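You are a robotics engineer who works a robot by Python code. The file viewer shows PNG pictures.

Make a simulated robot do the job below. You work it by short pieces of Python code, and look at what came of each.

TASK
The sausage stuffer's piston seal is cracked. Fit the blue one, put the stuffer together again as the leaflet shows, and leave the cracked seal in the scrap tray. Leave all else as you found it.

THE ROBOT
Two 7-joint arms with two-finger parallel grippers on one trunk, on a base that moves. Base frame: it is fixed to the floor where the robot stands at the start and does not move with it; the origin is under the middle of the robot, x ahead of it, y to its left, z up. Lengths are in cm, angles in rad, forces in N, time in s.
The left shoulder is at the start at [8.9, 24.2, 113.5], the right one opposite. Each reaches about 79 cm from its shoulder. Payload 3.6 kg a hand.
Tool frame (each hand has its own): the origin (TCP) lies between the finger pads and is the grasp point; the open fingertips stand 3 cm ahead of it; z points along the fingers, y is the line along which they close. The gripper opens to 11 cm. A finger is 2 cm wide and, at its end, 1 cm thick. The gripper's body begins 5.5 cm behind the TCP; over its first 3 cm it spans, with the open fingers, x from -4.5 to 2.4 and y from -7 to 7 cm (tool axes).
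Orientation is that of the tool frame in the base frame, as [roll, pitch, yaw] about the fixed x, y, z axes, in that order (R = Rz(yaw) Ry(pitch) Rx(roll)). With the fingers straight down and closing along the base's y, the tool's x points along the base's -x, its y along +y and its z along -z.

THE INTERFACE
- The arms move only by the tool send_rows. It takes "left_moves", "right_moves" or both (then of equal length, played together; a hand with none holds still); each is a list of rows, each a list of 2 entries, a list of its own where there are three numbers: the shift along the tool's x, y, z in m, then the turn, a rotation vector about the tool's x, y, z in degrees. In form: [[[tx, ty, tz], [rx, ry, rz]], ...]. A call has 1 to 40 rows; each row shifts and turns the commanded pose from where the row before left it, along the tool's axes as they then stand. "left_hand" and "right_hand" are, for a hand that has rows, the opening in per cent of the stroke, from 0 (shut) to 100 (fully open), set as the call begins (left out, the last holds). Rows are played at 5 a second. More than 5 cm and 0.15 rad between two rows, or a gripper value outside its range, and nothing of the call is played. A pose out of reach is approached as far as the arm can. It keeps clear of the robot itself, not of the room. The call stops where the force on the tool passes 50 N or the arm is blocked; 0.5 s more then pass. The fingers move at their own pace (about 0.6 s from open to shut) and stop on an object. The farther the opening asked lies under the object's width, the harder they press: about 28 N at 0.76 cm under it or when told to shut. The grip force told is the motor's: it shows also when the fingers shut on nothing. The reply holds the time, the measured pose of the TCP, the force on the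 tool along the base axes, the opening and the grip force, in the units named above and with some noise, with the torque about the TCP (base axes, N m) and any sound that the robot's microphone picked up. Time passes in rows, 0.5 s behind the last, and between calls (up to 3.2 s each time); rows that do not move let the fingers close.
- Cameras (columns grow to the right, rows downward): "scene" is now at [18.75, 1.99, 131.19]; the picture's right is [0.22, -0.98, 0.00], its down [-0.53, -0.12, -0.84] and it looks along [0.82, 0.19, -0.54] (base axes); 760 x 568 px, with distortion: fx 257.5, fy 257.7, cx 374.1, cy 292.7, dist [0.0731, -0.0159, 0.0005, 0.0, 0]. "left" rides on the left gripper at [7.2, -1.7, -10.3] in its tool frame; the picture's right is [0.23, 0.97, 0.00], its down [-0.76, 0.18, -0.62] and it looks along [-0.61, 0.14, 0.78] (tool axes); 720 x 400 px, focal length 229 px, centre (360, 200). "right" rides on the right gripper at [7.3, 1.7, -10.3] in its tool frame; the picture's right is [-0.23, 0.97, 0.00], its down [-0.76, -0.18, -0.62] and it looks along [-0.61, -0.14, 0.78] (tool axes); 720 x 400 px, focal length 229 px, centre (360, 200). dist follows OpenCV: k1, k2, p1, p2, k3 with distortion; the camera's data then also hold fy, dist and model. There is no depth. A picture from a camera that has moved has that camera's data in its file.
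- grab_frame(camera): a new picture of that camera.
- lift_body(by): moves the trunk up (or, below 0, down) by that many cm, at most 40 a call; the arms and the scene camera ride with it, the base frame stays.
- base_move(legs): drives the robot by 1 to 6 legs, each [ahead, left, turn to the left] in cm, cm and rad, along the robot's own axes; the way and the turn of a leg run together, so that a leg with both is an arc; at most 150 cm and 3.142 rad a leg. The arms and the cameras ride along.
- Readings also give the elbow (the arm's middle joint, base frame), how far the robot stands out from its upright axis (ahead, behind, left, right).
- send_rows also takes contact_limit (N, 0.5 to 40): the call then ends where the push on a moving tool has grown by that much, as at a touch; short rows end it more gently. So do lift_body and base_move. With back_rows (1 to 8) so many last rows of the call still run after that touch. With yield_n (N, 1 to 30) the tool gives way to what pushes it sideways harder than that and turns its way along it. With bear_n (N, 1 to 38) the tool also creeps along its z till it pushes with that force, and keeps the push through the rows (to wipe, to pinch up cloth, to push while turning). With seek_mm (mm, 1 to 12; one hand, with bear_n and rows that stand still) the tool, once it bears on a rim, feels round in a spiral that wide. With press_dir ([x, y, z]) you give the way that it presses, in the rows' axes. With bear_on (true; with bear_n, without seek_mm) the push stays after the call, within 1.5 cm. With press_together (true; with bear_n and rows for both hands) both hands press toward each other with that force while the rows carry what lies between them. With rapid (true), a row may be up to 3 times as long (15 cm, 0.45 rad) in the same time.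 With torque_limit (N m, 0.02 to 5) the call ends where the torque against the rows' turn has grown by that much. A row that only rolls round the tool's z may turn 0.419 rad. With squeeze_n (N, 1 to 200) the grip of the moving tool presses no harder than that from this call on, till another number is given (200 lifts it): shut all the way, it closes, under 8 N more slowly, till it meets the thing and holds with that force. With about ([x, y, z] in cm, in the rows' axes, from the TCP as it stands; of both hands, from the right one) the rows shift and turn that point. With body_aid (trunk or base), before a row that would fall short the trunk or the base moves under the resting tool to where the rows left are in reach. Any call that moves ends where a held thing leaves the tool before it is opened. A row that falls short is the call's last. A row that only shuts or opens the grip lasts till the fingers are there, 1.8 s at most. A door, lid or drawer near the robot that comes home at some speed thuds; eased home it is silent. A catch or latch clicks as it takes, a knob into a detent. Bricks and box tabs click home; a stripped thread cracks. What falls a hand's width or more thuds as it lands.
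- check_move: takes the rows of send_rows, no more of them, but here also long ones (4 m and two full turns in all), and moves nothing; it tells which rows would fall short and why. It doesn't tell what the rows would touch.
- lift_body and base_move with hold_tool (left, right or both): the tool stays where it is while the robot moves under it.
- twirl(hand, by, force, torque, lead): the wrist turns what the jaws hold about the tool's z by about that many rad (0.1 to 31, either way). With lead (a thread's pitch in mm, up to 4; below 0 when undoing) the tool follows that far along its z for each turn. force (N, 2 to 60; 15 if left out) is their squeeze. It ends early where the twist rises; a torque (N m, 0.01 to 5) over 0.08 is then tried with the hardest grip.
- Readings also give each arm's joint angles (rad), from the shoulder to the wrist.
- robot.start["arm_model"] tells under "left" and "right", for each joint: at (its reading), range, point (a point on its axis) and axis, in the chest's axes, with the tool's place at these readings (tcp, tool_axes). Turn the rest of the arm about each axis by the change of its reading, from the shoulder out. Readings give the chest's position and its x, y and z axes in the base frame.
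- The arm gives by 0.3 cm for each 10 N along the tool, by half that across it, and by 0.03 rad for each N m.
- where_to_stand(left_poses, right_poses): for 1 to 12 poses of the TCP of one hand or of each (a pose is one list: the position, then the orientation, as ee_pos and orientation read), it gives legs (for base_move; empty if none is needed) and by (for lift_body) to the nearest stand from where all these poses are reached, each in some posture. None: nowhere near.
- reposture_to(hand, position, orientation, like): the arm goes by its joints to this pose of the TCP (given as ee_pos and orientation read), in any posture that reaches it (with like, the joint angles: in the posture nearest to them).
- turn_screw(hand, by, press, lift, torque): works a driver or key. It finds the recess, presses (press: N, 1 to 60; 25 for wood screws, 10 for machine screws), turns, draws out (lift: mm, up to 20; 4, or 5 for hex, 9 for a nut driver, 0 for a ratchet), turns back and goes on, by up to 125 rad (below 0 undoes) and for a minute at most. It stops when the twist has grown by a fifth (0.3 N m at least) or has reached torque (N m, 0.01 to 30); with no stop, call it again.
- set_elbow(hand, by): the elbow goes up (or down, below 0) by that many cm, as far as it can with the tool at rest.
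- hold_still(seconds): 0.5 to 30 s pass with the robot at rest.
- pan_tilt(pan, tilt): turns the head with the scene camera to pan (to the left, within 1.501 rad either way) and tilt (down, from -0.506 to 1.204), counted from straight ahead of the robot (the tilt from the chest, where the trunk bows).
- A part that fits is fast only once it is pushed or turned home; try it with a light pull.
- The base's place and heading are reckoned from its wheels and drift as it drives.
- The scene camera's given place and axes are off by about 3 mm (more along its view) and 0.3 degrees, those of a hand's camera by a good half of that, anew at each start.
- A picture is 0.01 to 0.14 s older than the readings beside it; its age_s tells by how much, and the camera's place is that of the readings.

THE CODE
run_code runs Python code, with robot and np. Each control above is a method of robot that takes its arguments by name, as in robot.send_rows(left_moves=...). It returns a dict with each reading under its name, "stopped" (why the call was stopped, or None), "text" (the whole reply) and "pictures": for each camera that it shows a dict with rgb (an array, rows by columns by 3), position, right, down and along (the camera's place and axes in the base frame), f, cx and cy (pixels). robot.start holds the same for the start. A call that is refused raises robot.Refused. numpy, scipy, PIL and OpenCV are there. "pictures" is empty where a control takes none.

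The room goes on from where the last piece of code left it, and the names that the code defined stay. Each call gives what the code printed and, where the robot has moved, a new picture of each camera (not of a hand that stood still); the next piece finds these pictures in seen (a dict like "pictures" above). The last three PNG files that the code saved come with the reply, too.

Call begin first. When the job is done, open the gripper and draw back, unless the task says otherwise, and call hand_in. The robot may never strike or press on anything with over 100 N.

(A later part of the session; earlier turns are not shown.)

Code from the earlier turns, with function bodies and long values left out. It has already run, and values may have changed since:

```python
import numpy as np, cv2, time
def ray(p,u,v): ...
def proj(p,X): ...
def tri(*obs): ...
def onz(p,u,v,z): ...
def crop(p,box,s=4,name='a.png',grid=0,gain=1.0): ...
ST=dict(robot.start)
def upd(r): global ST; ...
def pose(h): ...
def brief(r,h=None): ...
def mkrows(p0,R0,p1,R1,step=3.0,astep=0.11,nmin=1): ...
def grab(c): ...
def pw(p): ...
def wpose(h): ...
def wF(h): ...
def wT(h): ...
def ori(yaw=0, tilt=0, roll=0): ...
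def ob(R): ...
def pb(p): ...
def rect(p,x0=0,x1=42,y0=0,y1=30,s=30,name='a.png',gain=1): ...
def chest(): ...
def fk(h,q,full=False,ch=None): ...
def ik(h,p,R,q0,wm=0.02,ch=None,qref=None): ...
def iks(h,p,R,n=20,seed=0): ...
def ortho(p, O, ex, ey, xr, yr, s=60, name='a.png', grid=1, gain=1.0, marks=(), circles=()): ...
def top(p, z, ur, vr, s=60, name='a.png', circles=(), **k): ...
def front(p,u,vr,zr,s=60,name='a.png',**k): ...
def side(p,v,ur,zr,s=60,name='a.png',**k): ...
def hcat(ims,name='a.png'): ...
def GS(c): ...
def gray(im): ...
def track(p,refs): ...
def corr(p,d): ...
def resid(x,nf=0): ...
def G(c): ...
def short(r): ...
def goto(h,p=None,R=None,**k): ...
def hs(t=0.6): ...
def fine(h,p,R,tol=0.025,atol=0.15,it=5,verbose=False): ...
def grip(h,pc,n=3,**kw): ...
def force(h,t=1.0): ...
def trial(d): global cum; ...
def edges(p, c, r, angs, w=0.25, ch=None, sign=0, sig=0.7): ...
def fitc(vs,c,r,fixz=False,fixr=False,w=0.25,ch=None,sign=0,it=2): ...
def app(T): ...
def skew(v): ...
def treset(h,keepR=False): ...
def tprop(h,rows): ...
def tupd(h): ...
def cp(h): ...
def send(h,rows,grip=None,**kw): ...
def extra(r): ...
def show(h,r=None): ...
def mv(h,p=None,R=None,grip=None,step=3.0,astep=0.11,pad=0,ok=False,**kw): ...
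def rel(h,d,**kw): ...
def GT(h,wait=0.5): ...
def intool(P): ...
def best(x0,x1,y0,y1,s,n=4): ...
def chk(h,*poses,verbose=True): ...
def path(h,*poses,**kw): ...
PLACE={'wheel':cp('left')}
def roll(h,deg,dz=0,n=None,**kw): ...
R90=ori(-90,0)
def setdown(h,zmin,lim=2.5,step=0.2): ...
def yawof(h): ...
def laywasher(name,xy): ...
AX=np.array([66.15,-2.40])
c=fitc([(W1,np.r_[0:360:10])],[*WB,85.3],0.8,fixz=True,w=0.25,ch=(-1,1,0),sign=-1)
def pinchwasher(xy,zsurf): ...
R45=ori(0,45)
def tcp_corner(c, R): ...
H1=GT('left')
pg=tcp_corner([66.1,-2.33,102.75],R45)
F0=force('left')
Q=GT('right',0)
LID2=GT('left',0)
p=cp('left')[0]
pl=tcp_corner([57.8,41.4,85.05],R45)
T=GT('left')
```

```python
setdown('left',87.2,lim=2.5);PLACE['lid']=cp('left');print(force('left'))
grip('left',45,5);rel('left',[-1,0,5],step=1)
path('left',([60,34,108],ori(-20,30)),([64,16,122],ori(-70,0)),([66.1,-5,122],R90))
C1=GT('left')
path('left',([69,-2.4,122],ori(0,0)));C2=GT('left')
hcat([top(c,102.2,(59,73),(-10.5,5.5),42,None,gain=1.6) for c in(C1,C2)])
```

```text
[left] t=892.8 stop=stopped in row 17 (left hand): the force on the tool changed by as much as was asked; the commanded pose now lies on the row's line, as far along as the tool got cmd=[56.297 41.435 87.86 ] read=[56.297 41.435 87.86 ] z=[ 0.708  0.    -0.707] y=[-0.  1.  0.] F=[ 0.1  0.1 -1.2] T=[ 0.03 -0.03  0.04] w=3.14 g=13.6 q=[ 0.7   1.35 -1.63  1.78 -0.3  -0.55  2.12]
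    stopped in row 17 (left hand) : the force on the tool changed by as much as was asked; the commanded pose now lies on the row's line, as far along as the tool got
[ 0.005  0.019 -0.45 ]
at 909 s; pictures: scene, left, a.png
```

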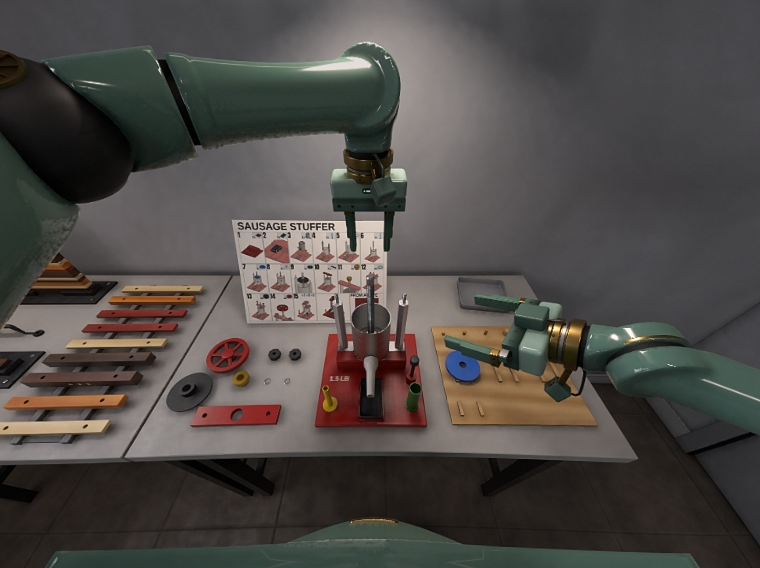

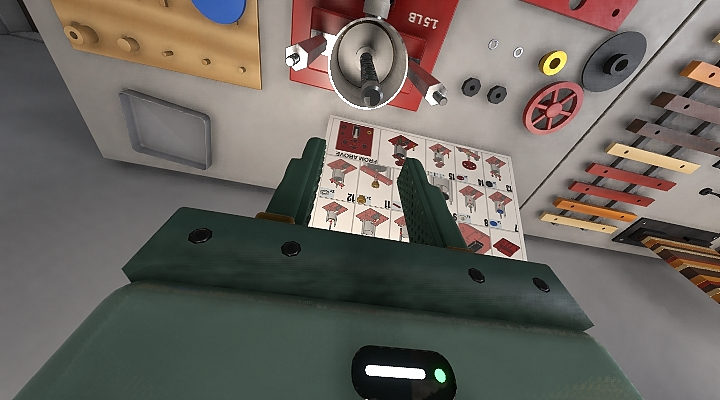

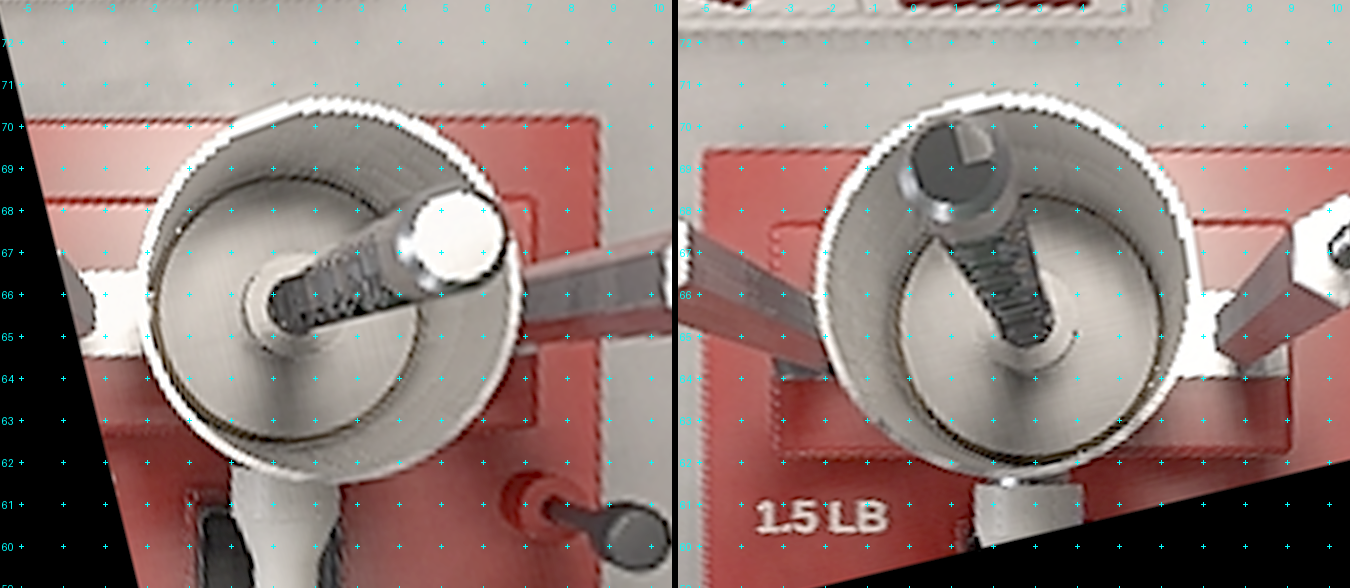

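```python
path('right',([55,-12,112],ori(25,55)),([55,-2.4,108],R45),grip=45)
mv('left',[66.1,-2.38,120],R90,grip=30);T=GT('left')
c=fitc([(T,np.r_[0:360:10])],[66.1,-2.38,114.55],0.62,fixz=True,w=0.2);print(c)
Q=GT('right')
hcat([top(T,114.55,(64,68),(-4.4,-0.4),120,None,grid=0.5,circles=[(*c[0][:2],0.8)]),front(Q,66.1,(-11,6),(97,116),30,None,gain=1.5)])
show('right')
```

```text
6 right hand would fall short: row 2, 3, 4, 5, 6 (row 2: joint 4 at its end (1 is at the shoulder); short by 2.7 cm and 0.157 rad; another posture of the arm reaches the last pose; with body_aid the robot looks for a place from which the rows are in reach)
Traceback (most recent call last):
  File "code68", line 2, in <module>
    path('right',([55,-12,112],ori(25,55)),([55,-2.4,108],R45),grip=45)
    ~~~~^^^^^^^^^^^^^^^^^^^^^^^^^^^^^^^^^^^^^^^^^^^^^^^^^^^^^^^^^^^^^^^
  File "code35", line 10, in path
    if not chk(h,*poses,verbose=False): raise RuntimeError('path not in reach')
                                        ^^^^^^^^^^^^^^^^^^^^^^^^^^^^^^^^^^^^^^^
RuntimeError: path not in reach
at 909 s; pictures: scene
```

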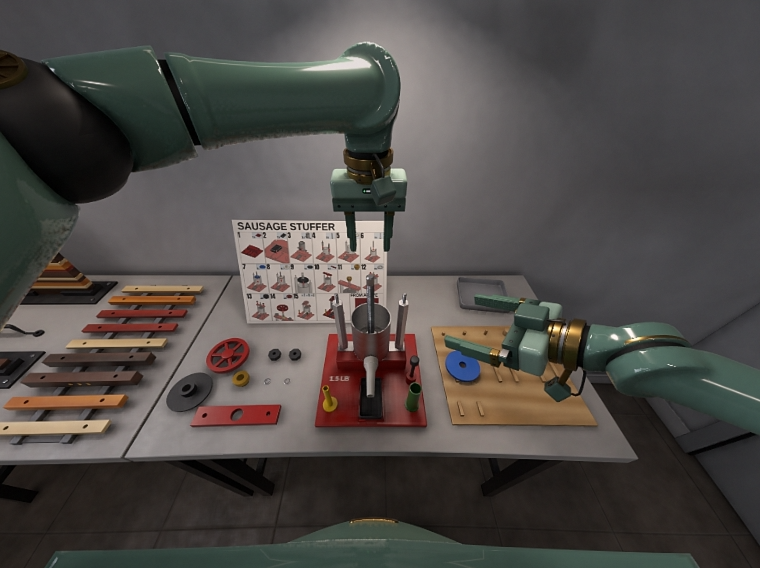

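```python
path('right',([57,-21,108],ori(40,42)),([57,-11,107],ori(15,38)),([57,-2.4,106.5],R45),grip=45)
mv('left',[66.1,-2.38,120],R90,grip=30);T=GT('left')
c=fitc([(T,np.r_[0:360:10])],[66.1,-2.38,114.55],0.62,fixz=True,w=0.2);print(c)
Q=GT('right')
hcat([top(T,114.55,(64,68),(-4.4,-0.4),120,None,grid=0.5,circles=[(*c[0][:2],0.8)]),front(Q,66.1,(-11,6),(97,116),30,None,gain=1.5)])
show('right')
```

```text
(array([ 66.083,  -2.476, 114.55 ]), 0.642, 0.016, 35)
[right] t=917.4 stop=None cmd=[ 57.026  -2.383 106.523] read=[ 57.102  -2.318 106.59 ] z=[ 0.71  -0.    -0.705] y=[-0.002  1.    -0.002] F=[0.2 0.6 0.2] T=[ 0.01  0.03 -0.01] w=4.98 g=0.1 q=[ 0.64  0.1  -1.17  2.09  0.8  -2.47  2.07]
at 917 s; pictures: scene, right, left, a.png
```

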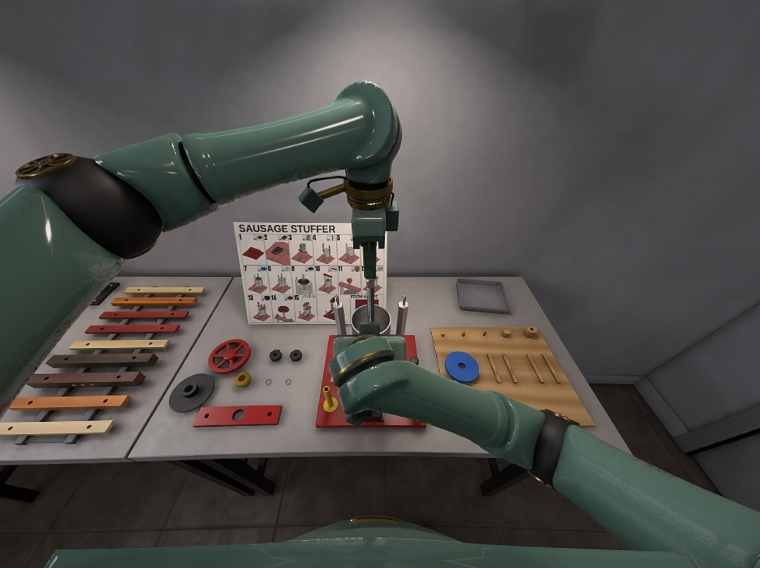

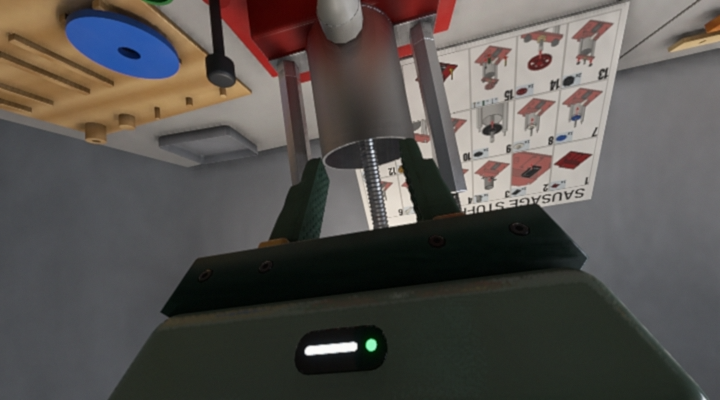

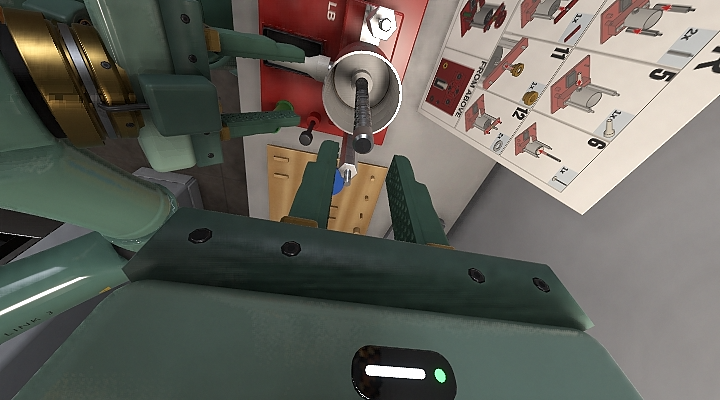

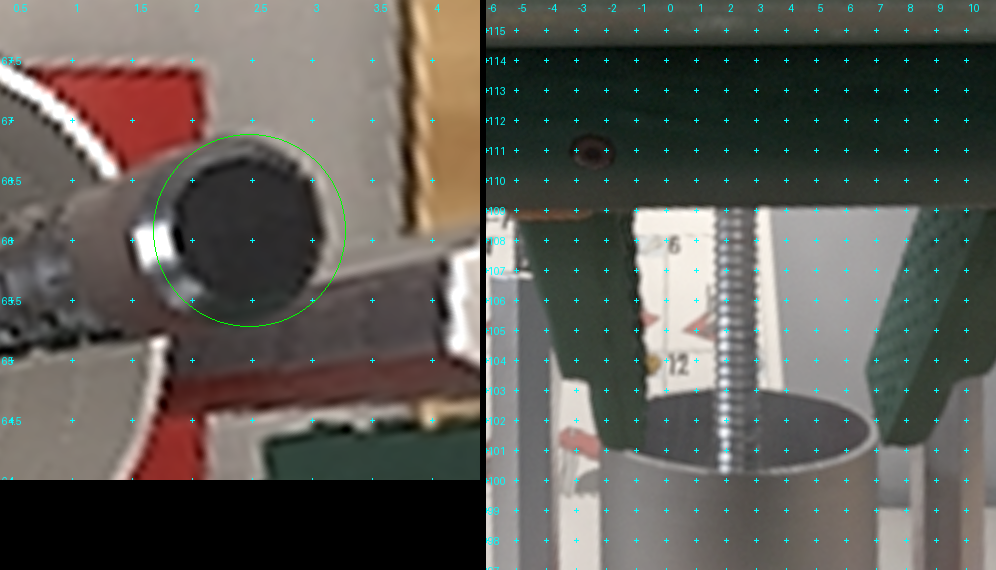

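```python
RX=np.array([66.09,-2.42])
mv('left',[*RX,113.5],R90,step=1,contact_limit=4)
F0=force('left');grip('left',0,8,squeeze_n=200);show('left');print(force('left')-F0)
RODGRASP=cp('left');ROD0=GT('left',0)
for dz in(1,3,3,3):
    r=rel('left',[0,0,dz],step=0.3,contact_limit=12,ok=True);print(r['stopped'],force('left',0.6)-F0,wT('left'),ST['left_gripper_width']);extra(r)
    if r['stopped']:break
Q=GT('right');ROD1=GT('left',0)
hcat([front(Q,66.1,(-9,4),(98,110),50,None,gain=1.5),top(ROD1,101.5,(60,72),(-8.5,3.5),50,None,gain=1.4)])
```

```text
[left] t=923.3 stop=None cmd=[ 66.11   -2.426 113.478] read=[ 66.112  -2.429 113.44 ] z=[ 0.002 -0.003 -1.   ] y=[1.    0.004 0.002] F=[ 0.5 -0.9  1.5] T=[-0.03 -0.02  0.03] w=1.59 g=27.9 q=[ 1.58  0.17 -1.49  1.39  2.17 -2.    0.31]
[ 1.1   -0.374  0.75 ]
None [-0.485  0.537 -5.03 ] [0.005 0.019 0.01 ] 1.59
None [-0.378 -0.094 -4.86 ] [-0.01   0.003 -0.03 ] 1.59
None [-0.247  0.005 -4.61 ] [ 0.007 -0.012 -0.02 ] 1.59
None [-0.304 -0.052 -4.76 ] [ 0.017 -0.015 -0.03 ] 1.59
at 936 s; pictures: scene, left, a.png
```

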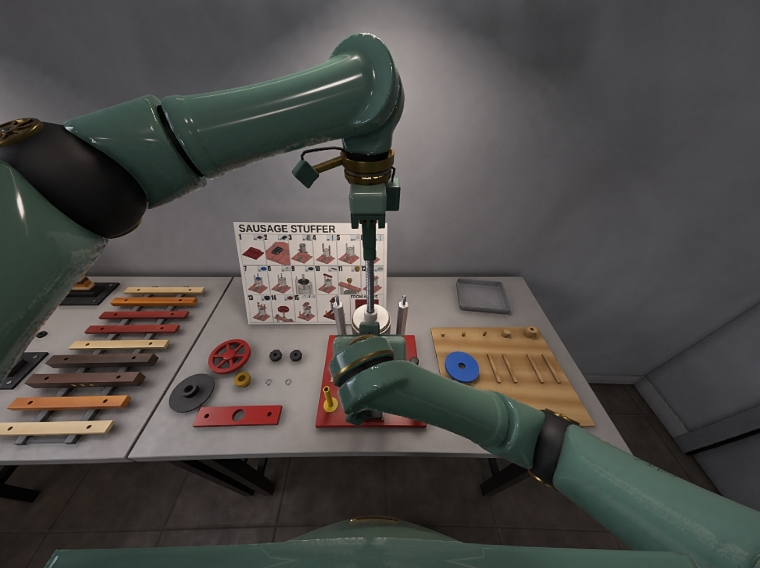

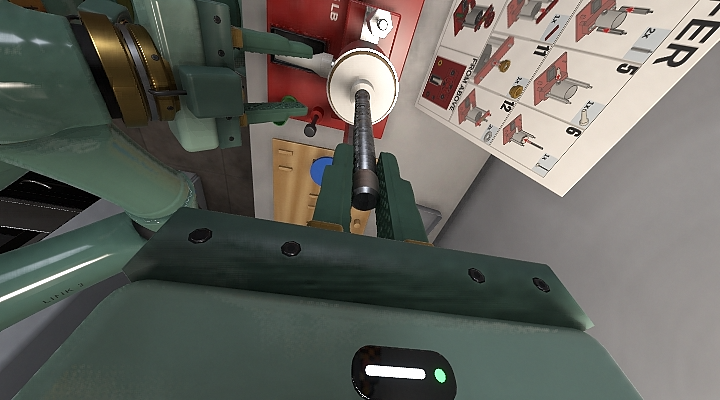

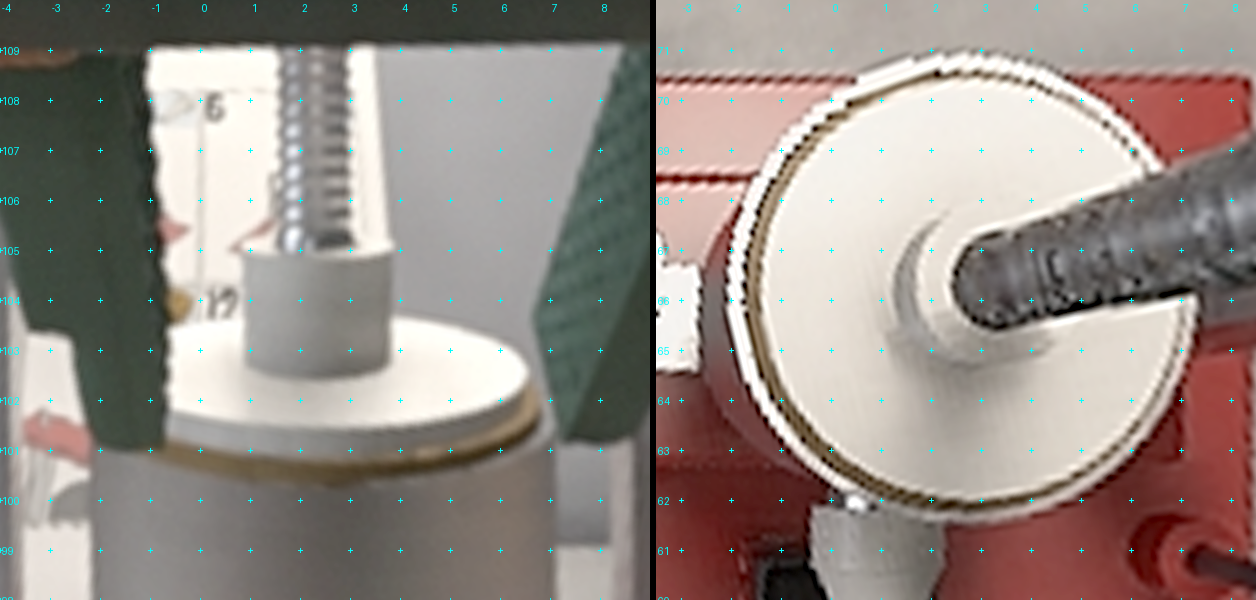

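```python
pg=tcp_corner([66.1,-2.3,103.15],R45)
mv('right',pg+[0,0,0.5],R45,step=0.8,contact_limit=4);mv('right',pg,R45,step=0.2,contact_limit=3)
FR0=force('right');Q0=GT('right',0);T0=GT('left',0)
grip('right',0,8,squeeze_n=200);show('right');print(force('right')-FR0,force('left')-F0)
PLGRASP=cp('right');Q1=GT('right',0)
r=rel('right',[0,0,0.8],step=0.1,contact_limit=10,ok=True);show('right',r);print(force('right')-FR0,force('left')-F0)
Q2=GT('right');T=GT('left',0)
hcat([front(q,66.1,(-8,3),(99,109),42,None,gain=1.5) for q in (Q0,Q1,Q2)])
```

```text
[right] t=944.2 stop=None cmd=[ 64.706  -2.281 106.058] read=[ 64.721  -2.245 106.21 ] z=[ 0.709 -0.    -0.705] y=[-0.002  1.    -0.003] F=[-0.2 -0.   1.3] T=[0.02 0.   0.01] w=2.89 g=28.0 q=[ 0.83  0.14 -1.18  1.87  0.79 -2.15  1.93]
[-0.074 -0.042 -0.08 ] [-0.175 -0.222 -4.67 ]
[right] t=948.3 stop=None cmd=[ 64.707  -2.254 106.86 ] read=[ 64.717  -2.109 106.87 ] z=[ 0.709  0.002 -0.705] y=[-0.003  1.    -0.001] F=[-0.3  0.1 -1.3] T=[ 0.    0.01 -0.01] w=2.89 g=27.7 q=[ 0.83  0.13 -1.16  1.88  0.81 -2.18  1.93]
[ 0.244 -0.284 -0.59 ] [ 0.131 -0.129 -4.44 ]
at 951 s; pictures: scene, right, a.png
```

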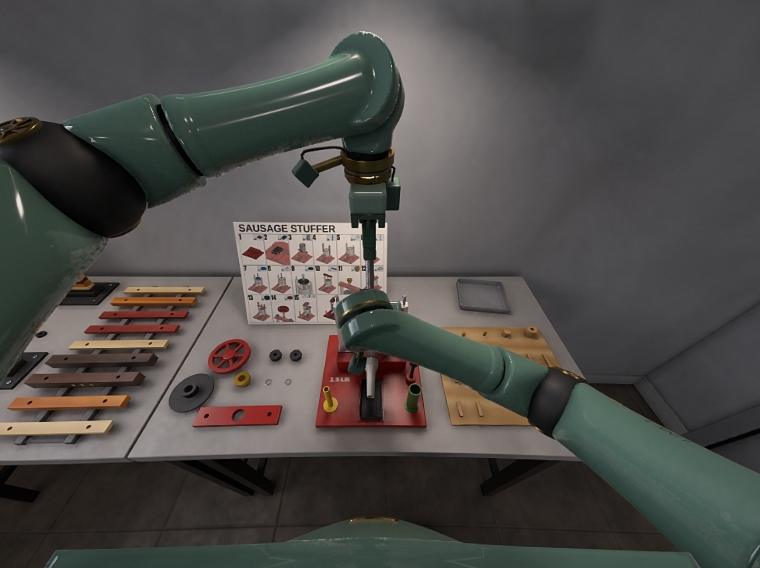

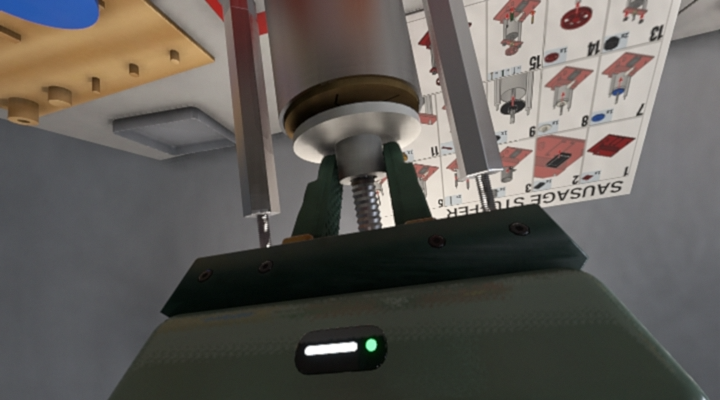

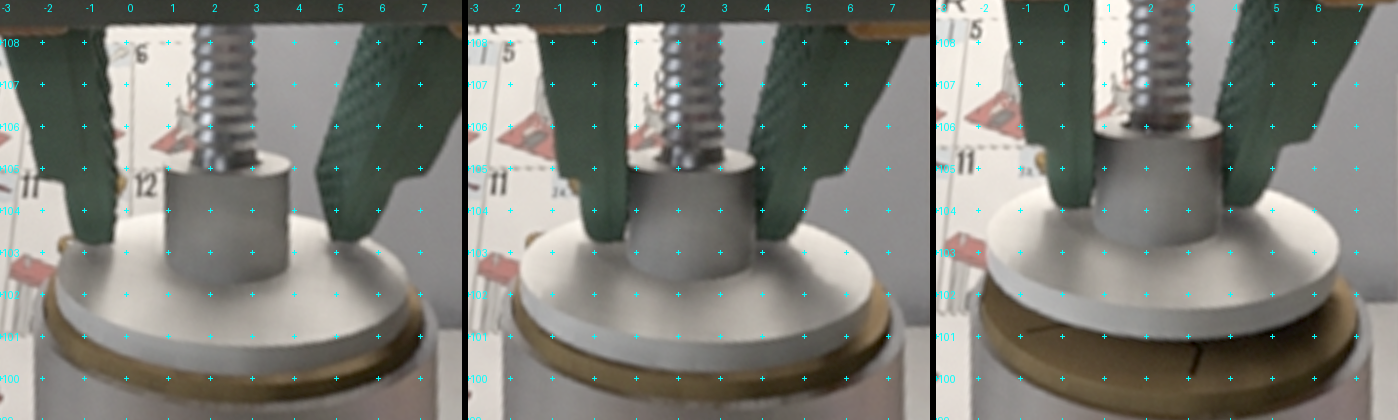

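```python
mv('right',PLGRASP[0],None,step=0.2,contact_limit=3,ok=True)
grip('right',45,5);rel('right',[0,0,0.6]);mv('right',[57,-2.4,106.8],R45,step=1)
Q=GT('right')
r=mv('left',RODGRASP[0]+[0,0,0.5],None,step=0.3,contact_limit=3,ok=True);show('left',r)
r=setdown('left',113.0,lim=5,step=0.1);print(force('left'))
T=GT('left',0)
top(T,92.85,(60,72),(-8.5,3.5),50,'a.png',gain=1.6)
```

```text
[left] t=963.4 stop=None cmd=[ 66.11   -2.426 113.978] read=[ 66.056  -2.517 113.84 ] z=[ 0.001 -0.003 -1.   ] y=[1.    0.004 0.001] F=[ 0.5 -0.8 -5.7] T=[ 0.01 -0.    0.01] w=1.59 g=28.1 q=[ 1.58  0.18 -1.48  1.39  2.18 -2.01  0.32]
[left] t=965.3 stop=stopped in row 7 (left hand): the force on the tool changed by as much as was asked; the commanded pose now lies on the row's line, as far along as the tool got cmd=[ 65.997  -2.47  113.42 ] read=[ 65.997  -2.47  113.42 ] z=[ 0.001 -0.001 -1.   ] y=[1.    0.004 0.001] F=[-0.9 -0.1 -5. ] T=[-0.01 -0.01  0.02] w=1.59 g=28.2 q=[ 1.58  0.18 -1.48  1.39  2.17 -2.    0.31]
    stopped in row 7 (left hand) : the force on the tool changed by as much as was asked; the commanded pose now lies on the row's line, as far along as the tool got
[ 0.076  0.166 -4.52 ]
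at 966 s; pictures: scene, right, left, a.png
```

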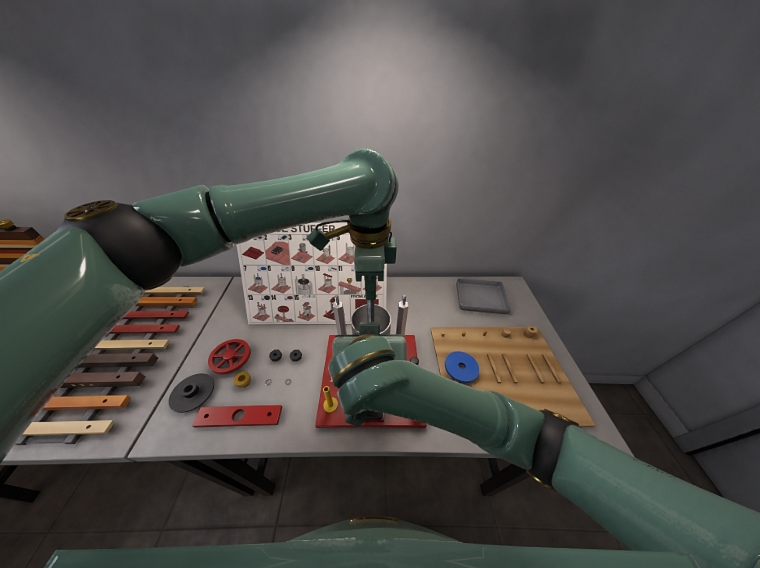

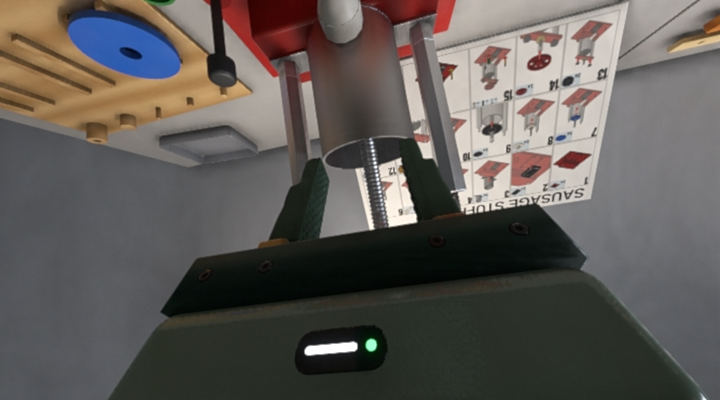

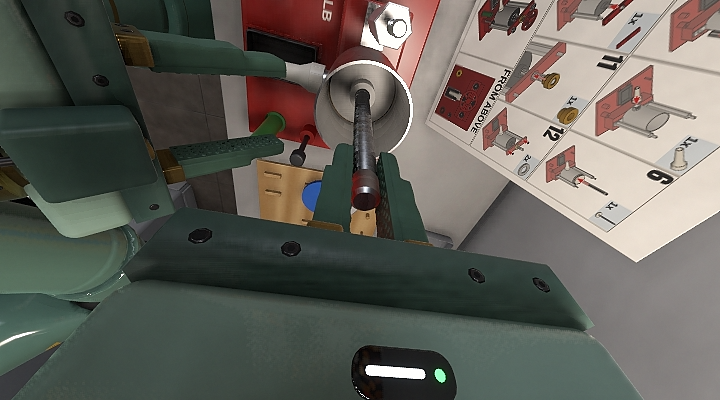

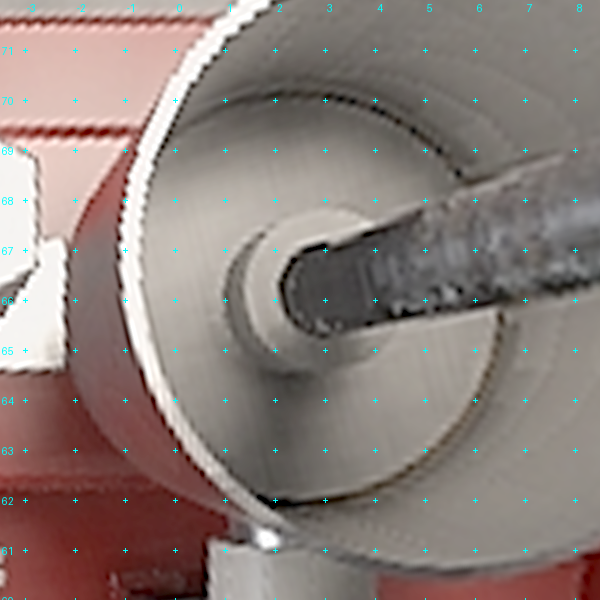

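```python
SEATREF=T
rel('left',[0,0,-0.1]);grip('left',30,5);mv('left',[*RX,120],R90,step=1)
path('left',([60,18,120],ori(-60,20)),([58,13,110],ori(-50,55)),grip=100)
RD0=ori(0,0)
path('right',([57,-11,107],ori(15,38)),([58,-24,106],ori(15,15)),([63,-26,96],RD0),grip=100)
B1=GT('right')
path('right',([63,-44,96],RD0));B2=GT('right')
path('right',([58,-36,96],ori(0,20)));B3=GT('right')
print(fitc([(B1,np.r_[-100:100:5])],[63.9,-25.4,86.1],4.33,fixz=True,w=0.5,ch=(-1,0,1),sign=-1,it=3))
print(fitc([(B3,np.r_[-40:110:5])],[63.9,-25.4,86.1],4.33,fixz=True,w=0.5,ch=(-1,0,1),sign=-1,it=3))
hcat([top(B1,86.1,(50,70),(-33,-19),40,None),top(B2,85.3,(50,70),(-52,-32),40,None)],'a.png')
top(B3,85.3,(50,70),(-52,-19),40,'b.png')
```

```text
(array([ 63.428, -25.928,  86.1  ]), 4.278, 0.004, 40)
(array([ 63.39 , -25.852,  86.1  ]), 4.265, 0.011, 26)
at 983 s; pictures: scene, right, left, a.png, b.png
```

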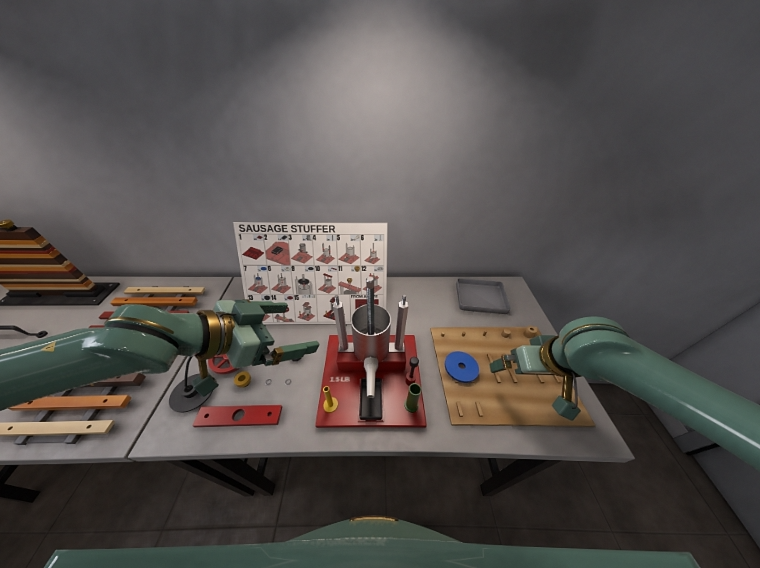

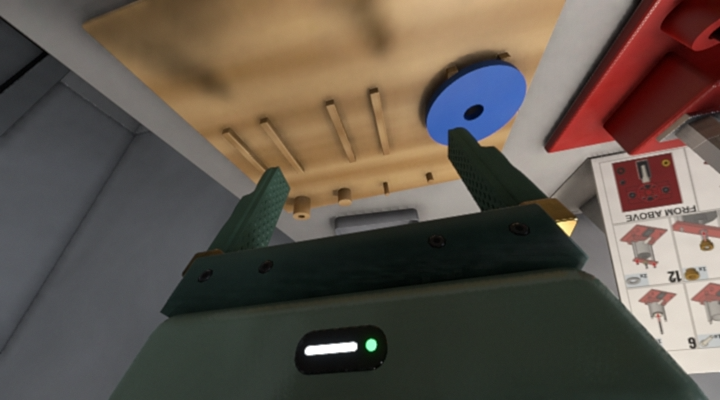

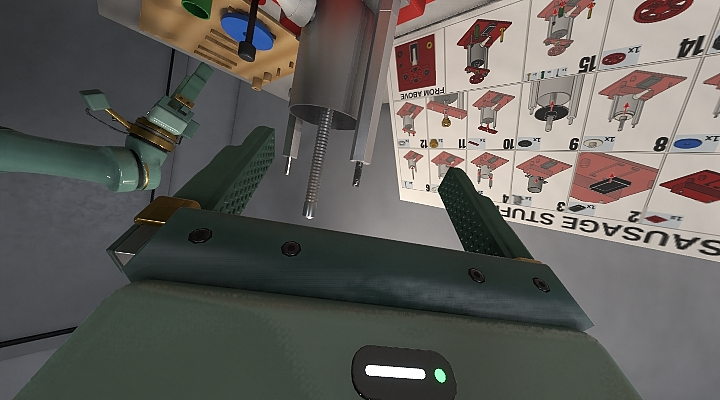

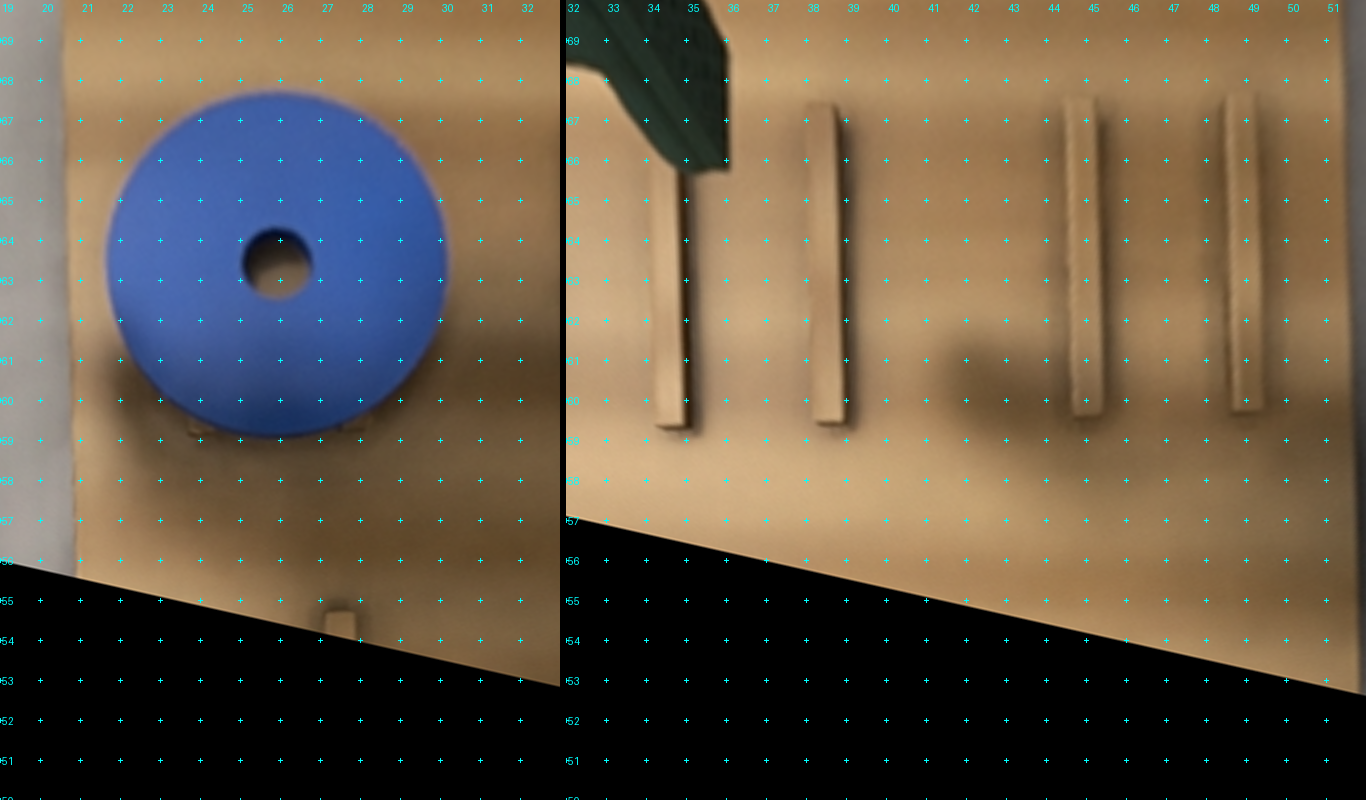

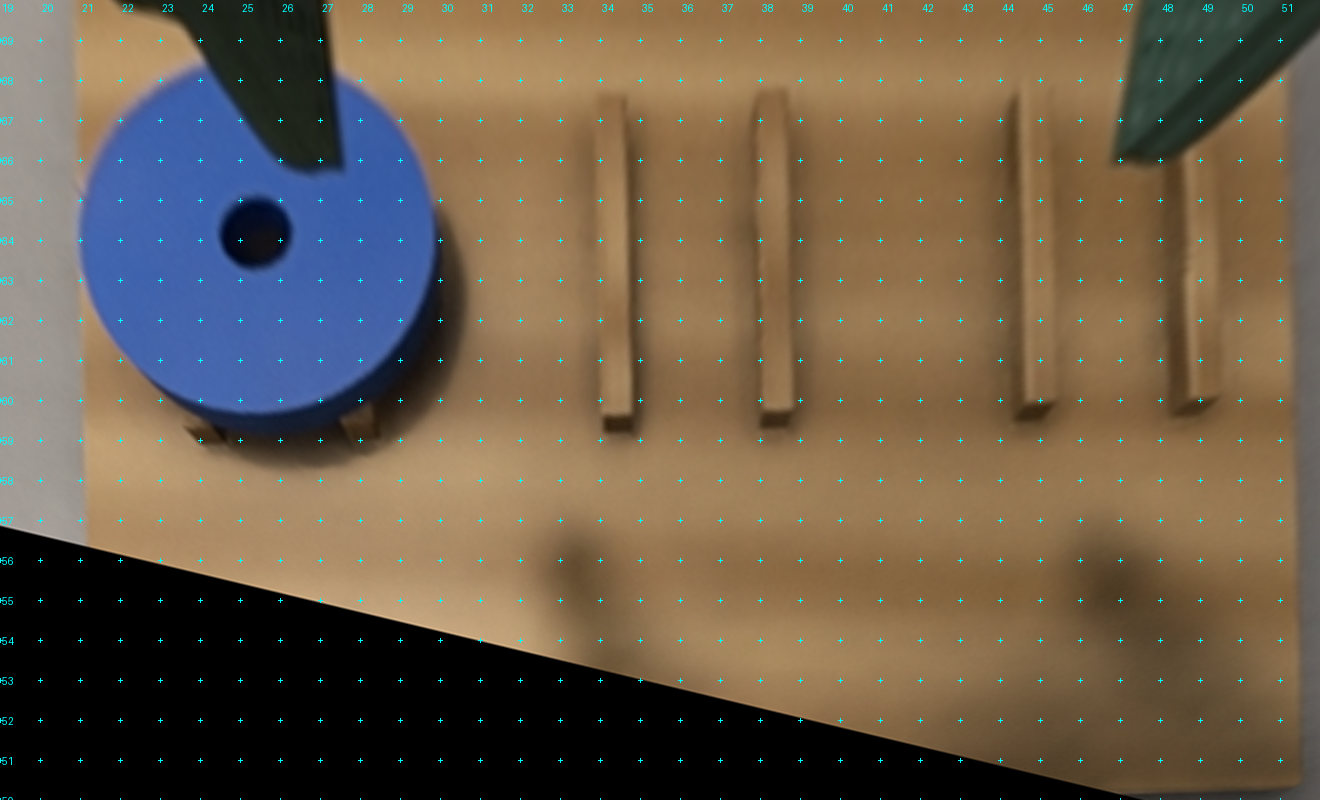

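```python
RR=ori(90,0)
path('right',([60,-30,112],ori(30,5)),([62,-20,121],ori(70,0)),([*RX,120],RR),grip=30)
T=GT('right');c=fitc([(T,np.r_[0:360:10])],[*RX,114.55],0.64,fixz=True,w=0.2);print(c)
RXR=c[0][:2].copy()
assert np.linalg.norm(RXR-RX)<0.3
mv('right',[*RXR,113.5],RR,step=1,contact_limit=4)
FR0=force('right');grip('right',0,8,squeeze_n=200);show('right');print(force('right')-FR0)
RODGRASP=cp('right');ROD0=GT('right',0)
for dz in(3,7,3.8):
    r=rel('right',[0,0,dz],step=0.4,contact_limit=12);print(force('right',0.6)-FR0,wT('right'),ST['right_gripper_width'])
Q=GT('left');ROD1=GT('right',0)
e=np.array([-0.75,-0.66,0])
hcat([top(T,114.55,(64,68),(-4.4,-0.4),100,None,grid=0.5,circles=[(*RXR,0.8)]),ortho(Q,[*RX,0],e,[0,0,1],(-7,7),(98,112),60,None,gain=1.5)])
```

```text
(array([ 66.055,  -2.386, 114.55 ]), 0.721, 0.023, 29)
[right] t=995.2 stop=None cmd=[ 66.055  -2.414 113.431] read=[ 66.036  -2.439 113.34 ] z=[-0.001 -0.001 -1.   ] y=[-1.    -0.003  0.001] F=[-0.8  0.1  1.5] T=[ 0.02 -0.01 -0.01] w=1.59 g=27.7 q=[ 1.39  0.08 -1.21  1.34  2.11 -2.33  0.46]
[-0.485 -0.448  0.45 ]
[-0.251  0.069 -5.02 ] [0.032 0.002 0.   ] 1.59
[ 0.425 -0.303 -4.65 ] [ 0.001  0.041 -0.01 ] 1.59
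[ 0.076  0.124 -5.54 ] [0.032 0.002 0.02 ] 1.59
at 1007 s; pictures: scene, right, a.png
```

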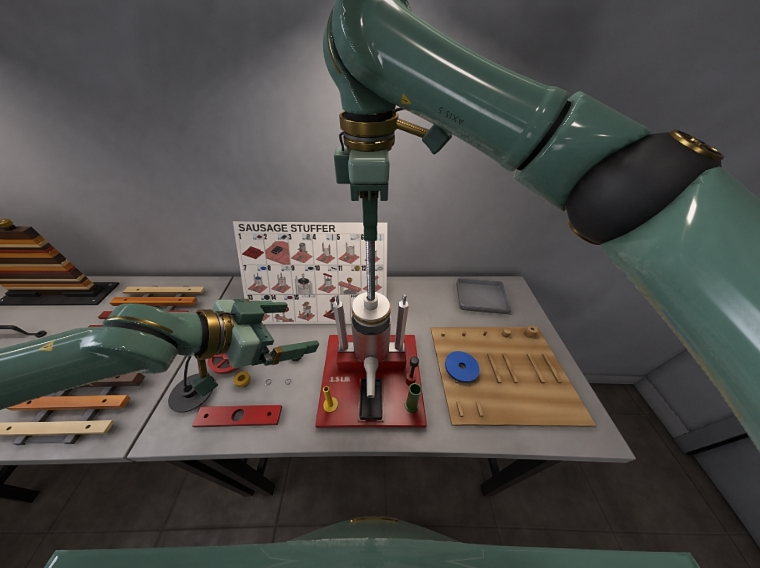

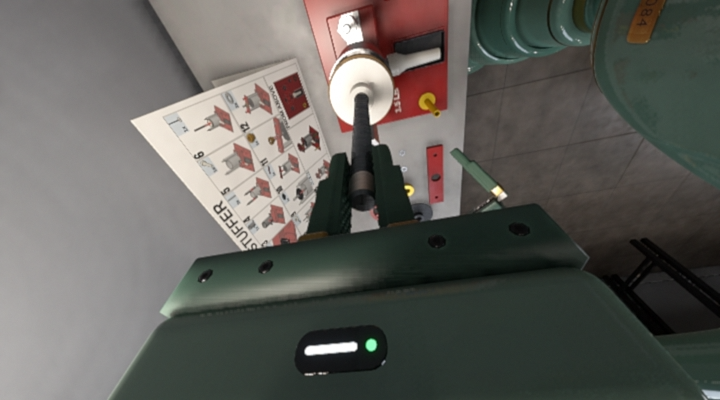

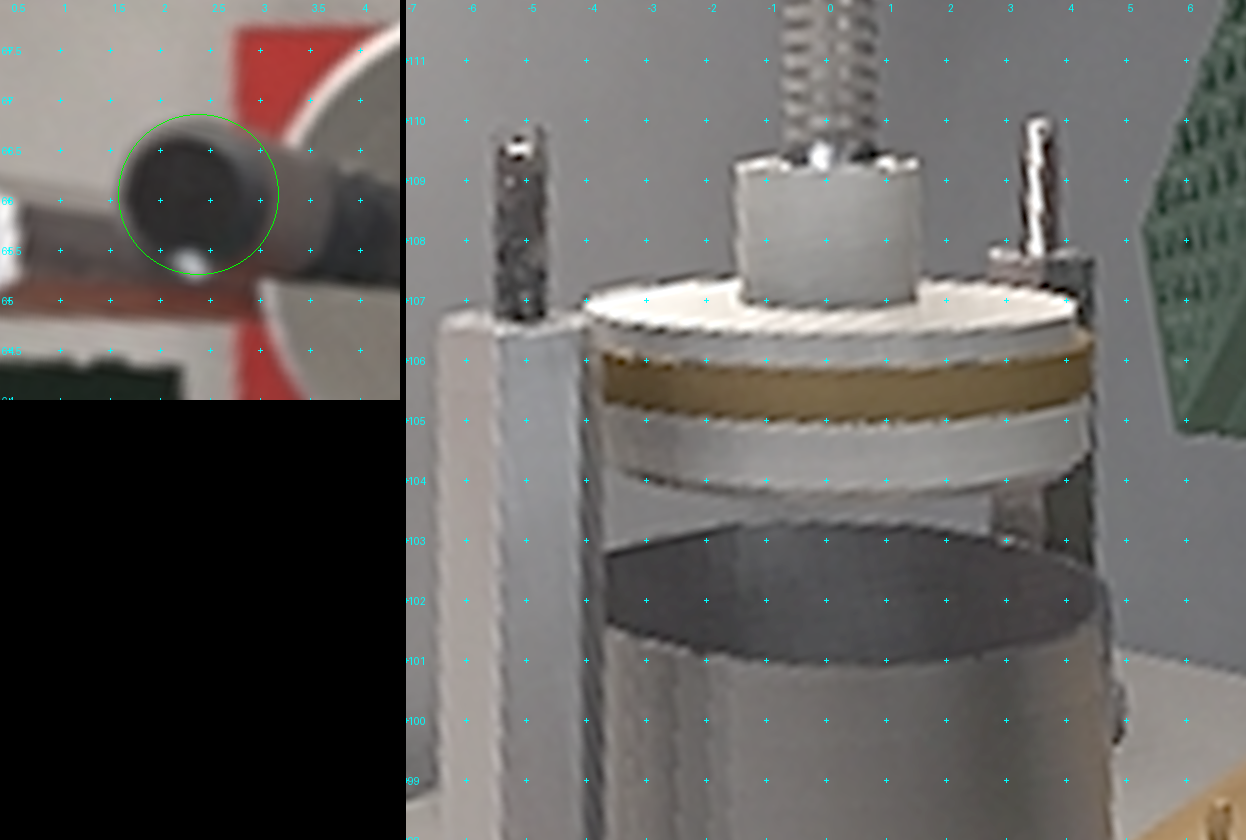

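```python
RODOUT=Q
PR=np.array([63.7,-46.8])
path('right',([55,-3,128],RR),([55,-20,128],RR),([*PR,124],RR),([*PR,111],RR),step=1.5)
T=GT('right');top(T,85.45,(56,71),(-55,-38),45,'a.png',circles=[(*PR,4.2)])
setdown('right',107.3,lim=6,step=0.15);print(force('right'))
```

```text
[right] t=1023.8 stop=stopped in row 21 (right hand): the force on the tool changed by as much as was asked; the commanded pose now lies on the row's line, as far along as the tool got cmd=[ 63.761 -46.915 108.39 ] read=[ 63.761 -46.915 108.39 ] z=[-0.003 -0.001 -1.   ] y=[-1.    -0.003  0.003] F=[-0.7  0.4 -4.9] T=[-0.01 -0.02  0.02] w=1.59 g=27.9 q=[ 1.22  1.16 -1.16  1.57  2.05 -1.96 -0.56]
    stopped in row 21 (right hand) : the force on the tool changed by as much as was asked; the commanded pose now lies on the row's line, as far along as the tool got
[-0.092 -0.11  -3.73 ]
at 1025 s; pictures: scene, right, a.png
```

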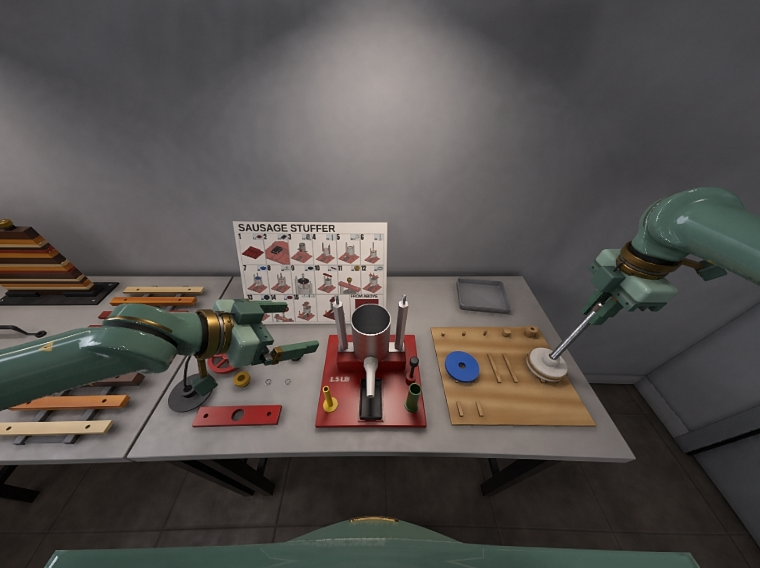

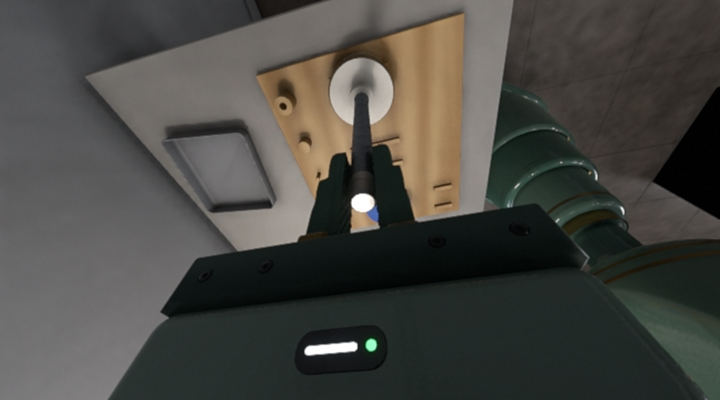

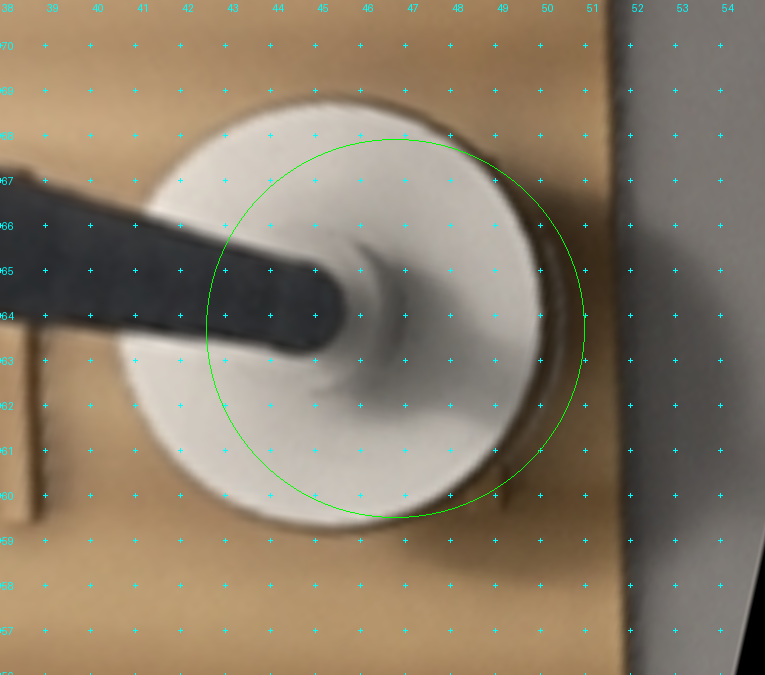

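```python
rel('right',[0,0,-0.15],step=0.1);print(force('right'),wT('right'))
PLACE['rod']=cp('right')
grip('right',30,5);hs(1.0);T0=GT('right')
rel('right',[0,0,6.5],step=1);T=GT('right')
c=fitc([(T,np.r_[0:360:10])],[*PR,109.4],0.64,fixz=True,w=0.2);print(c)
top(T,109.4,(61.7,65.7),(-48.8,-44.8),100,'a.png',grid=0.5,circles=[(*c[0][:2],0.8)])
path('right',([56,-47,116],ori(45,10)),([55,-47,106],ori(10,35)),([55.5,-46.8,94],R45),grip=45)
T=GT('right');front(T,63.7,(-53,-40.5),(84,96),70,'b.png',gain=1.3)
```

```text
[-0.609 -1.202  1.33 ] [-0.097 -0.015  0.01 ]
(array([ 63.717, -46.851, 109.4  ]), 0.616, 0.003, 36)
at 1037 s; pictures: scene, right, a.png, b.png
```

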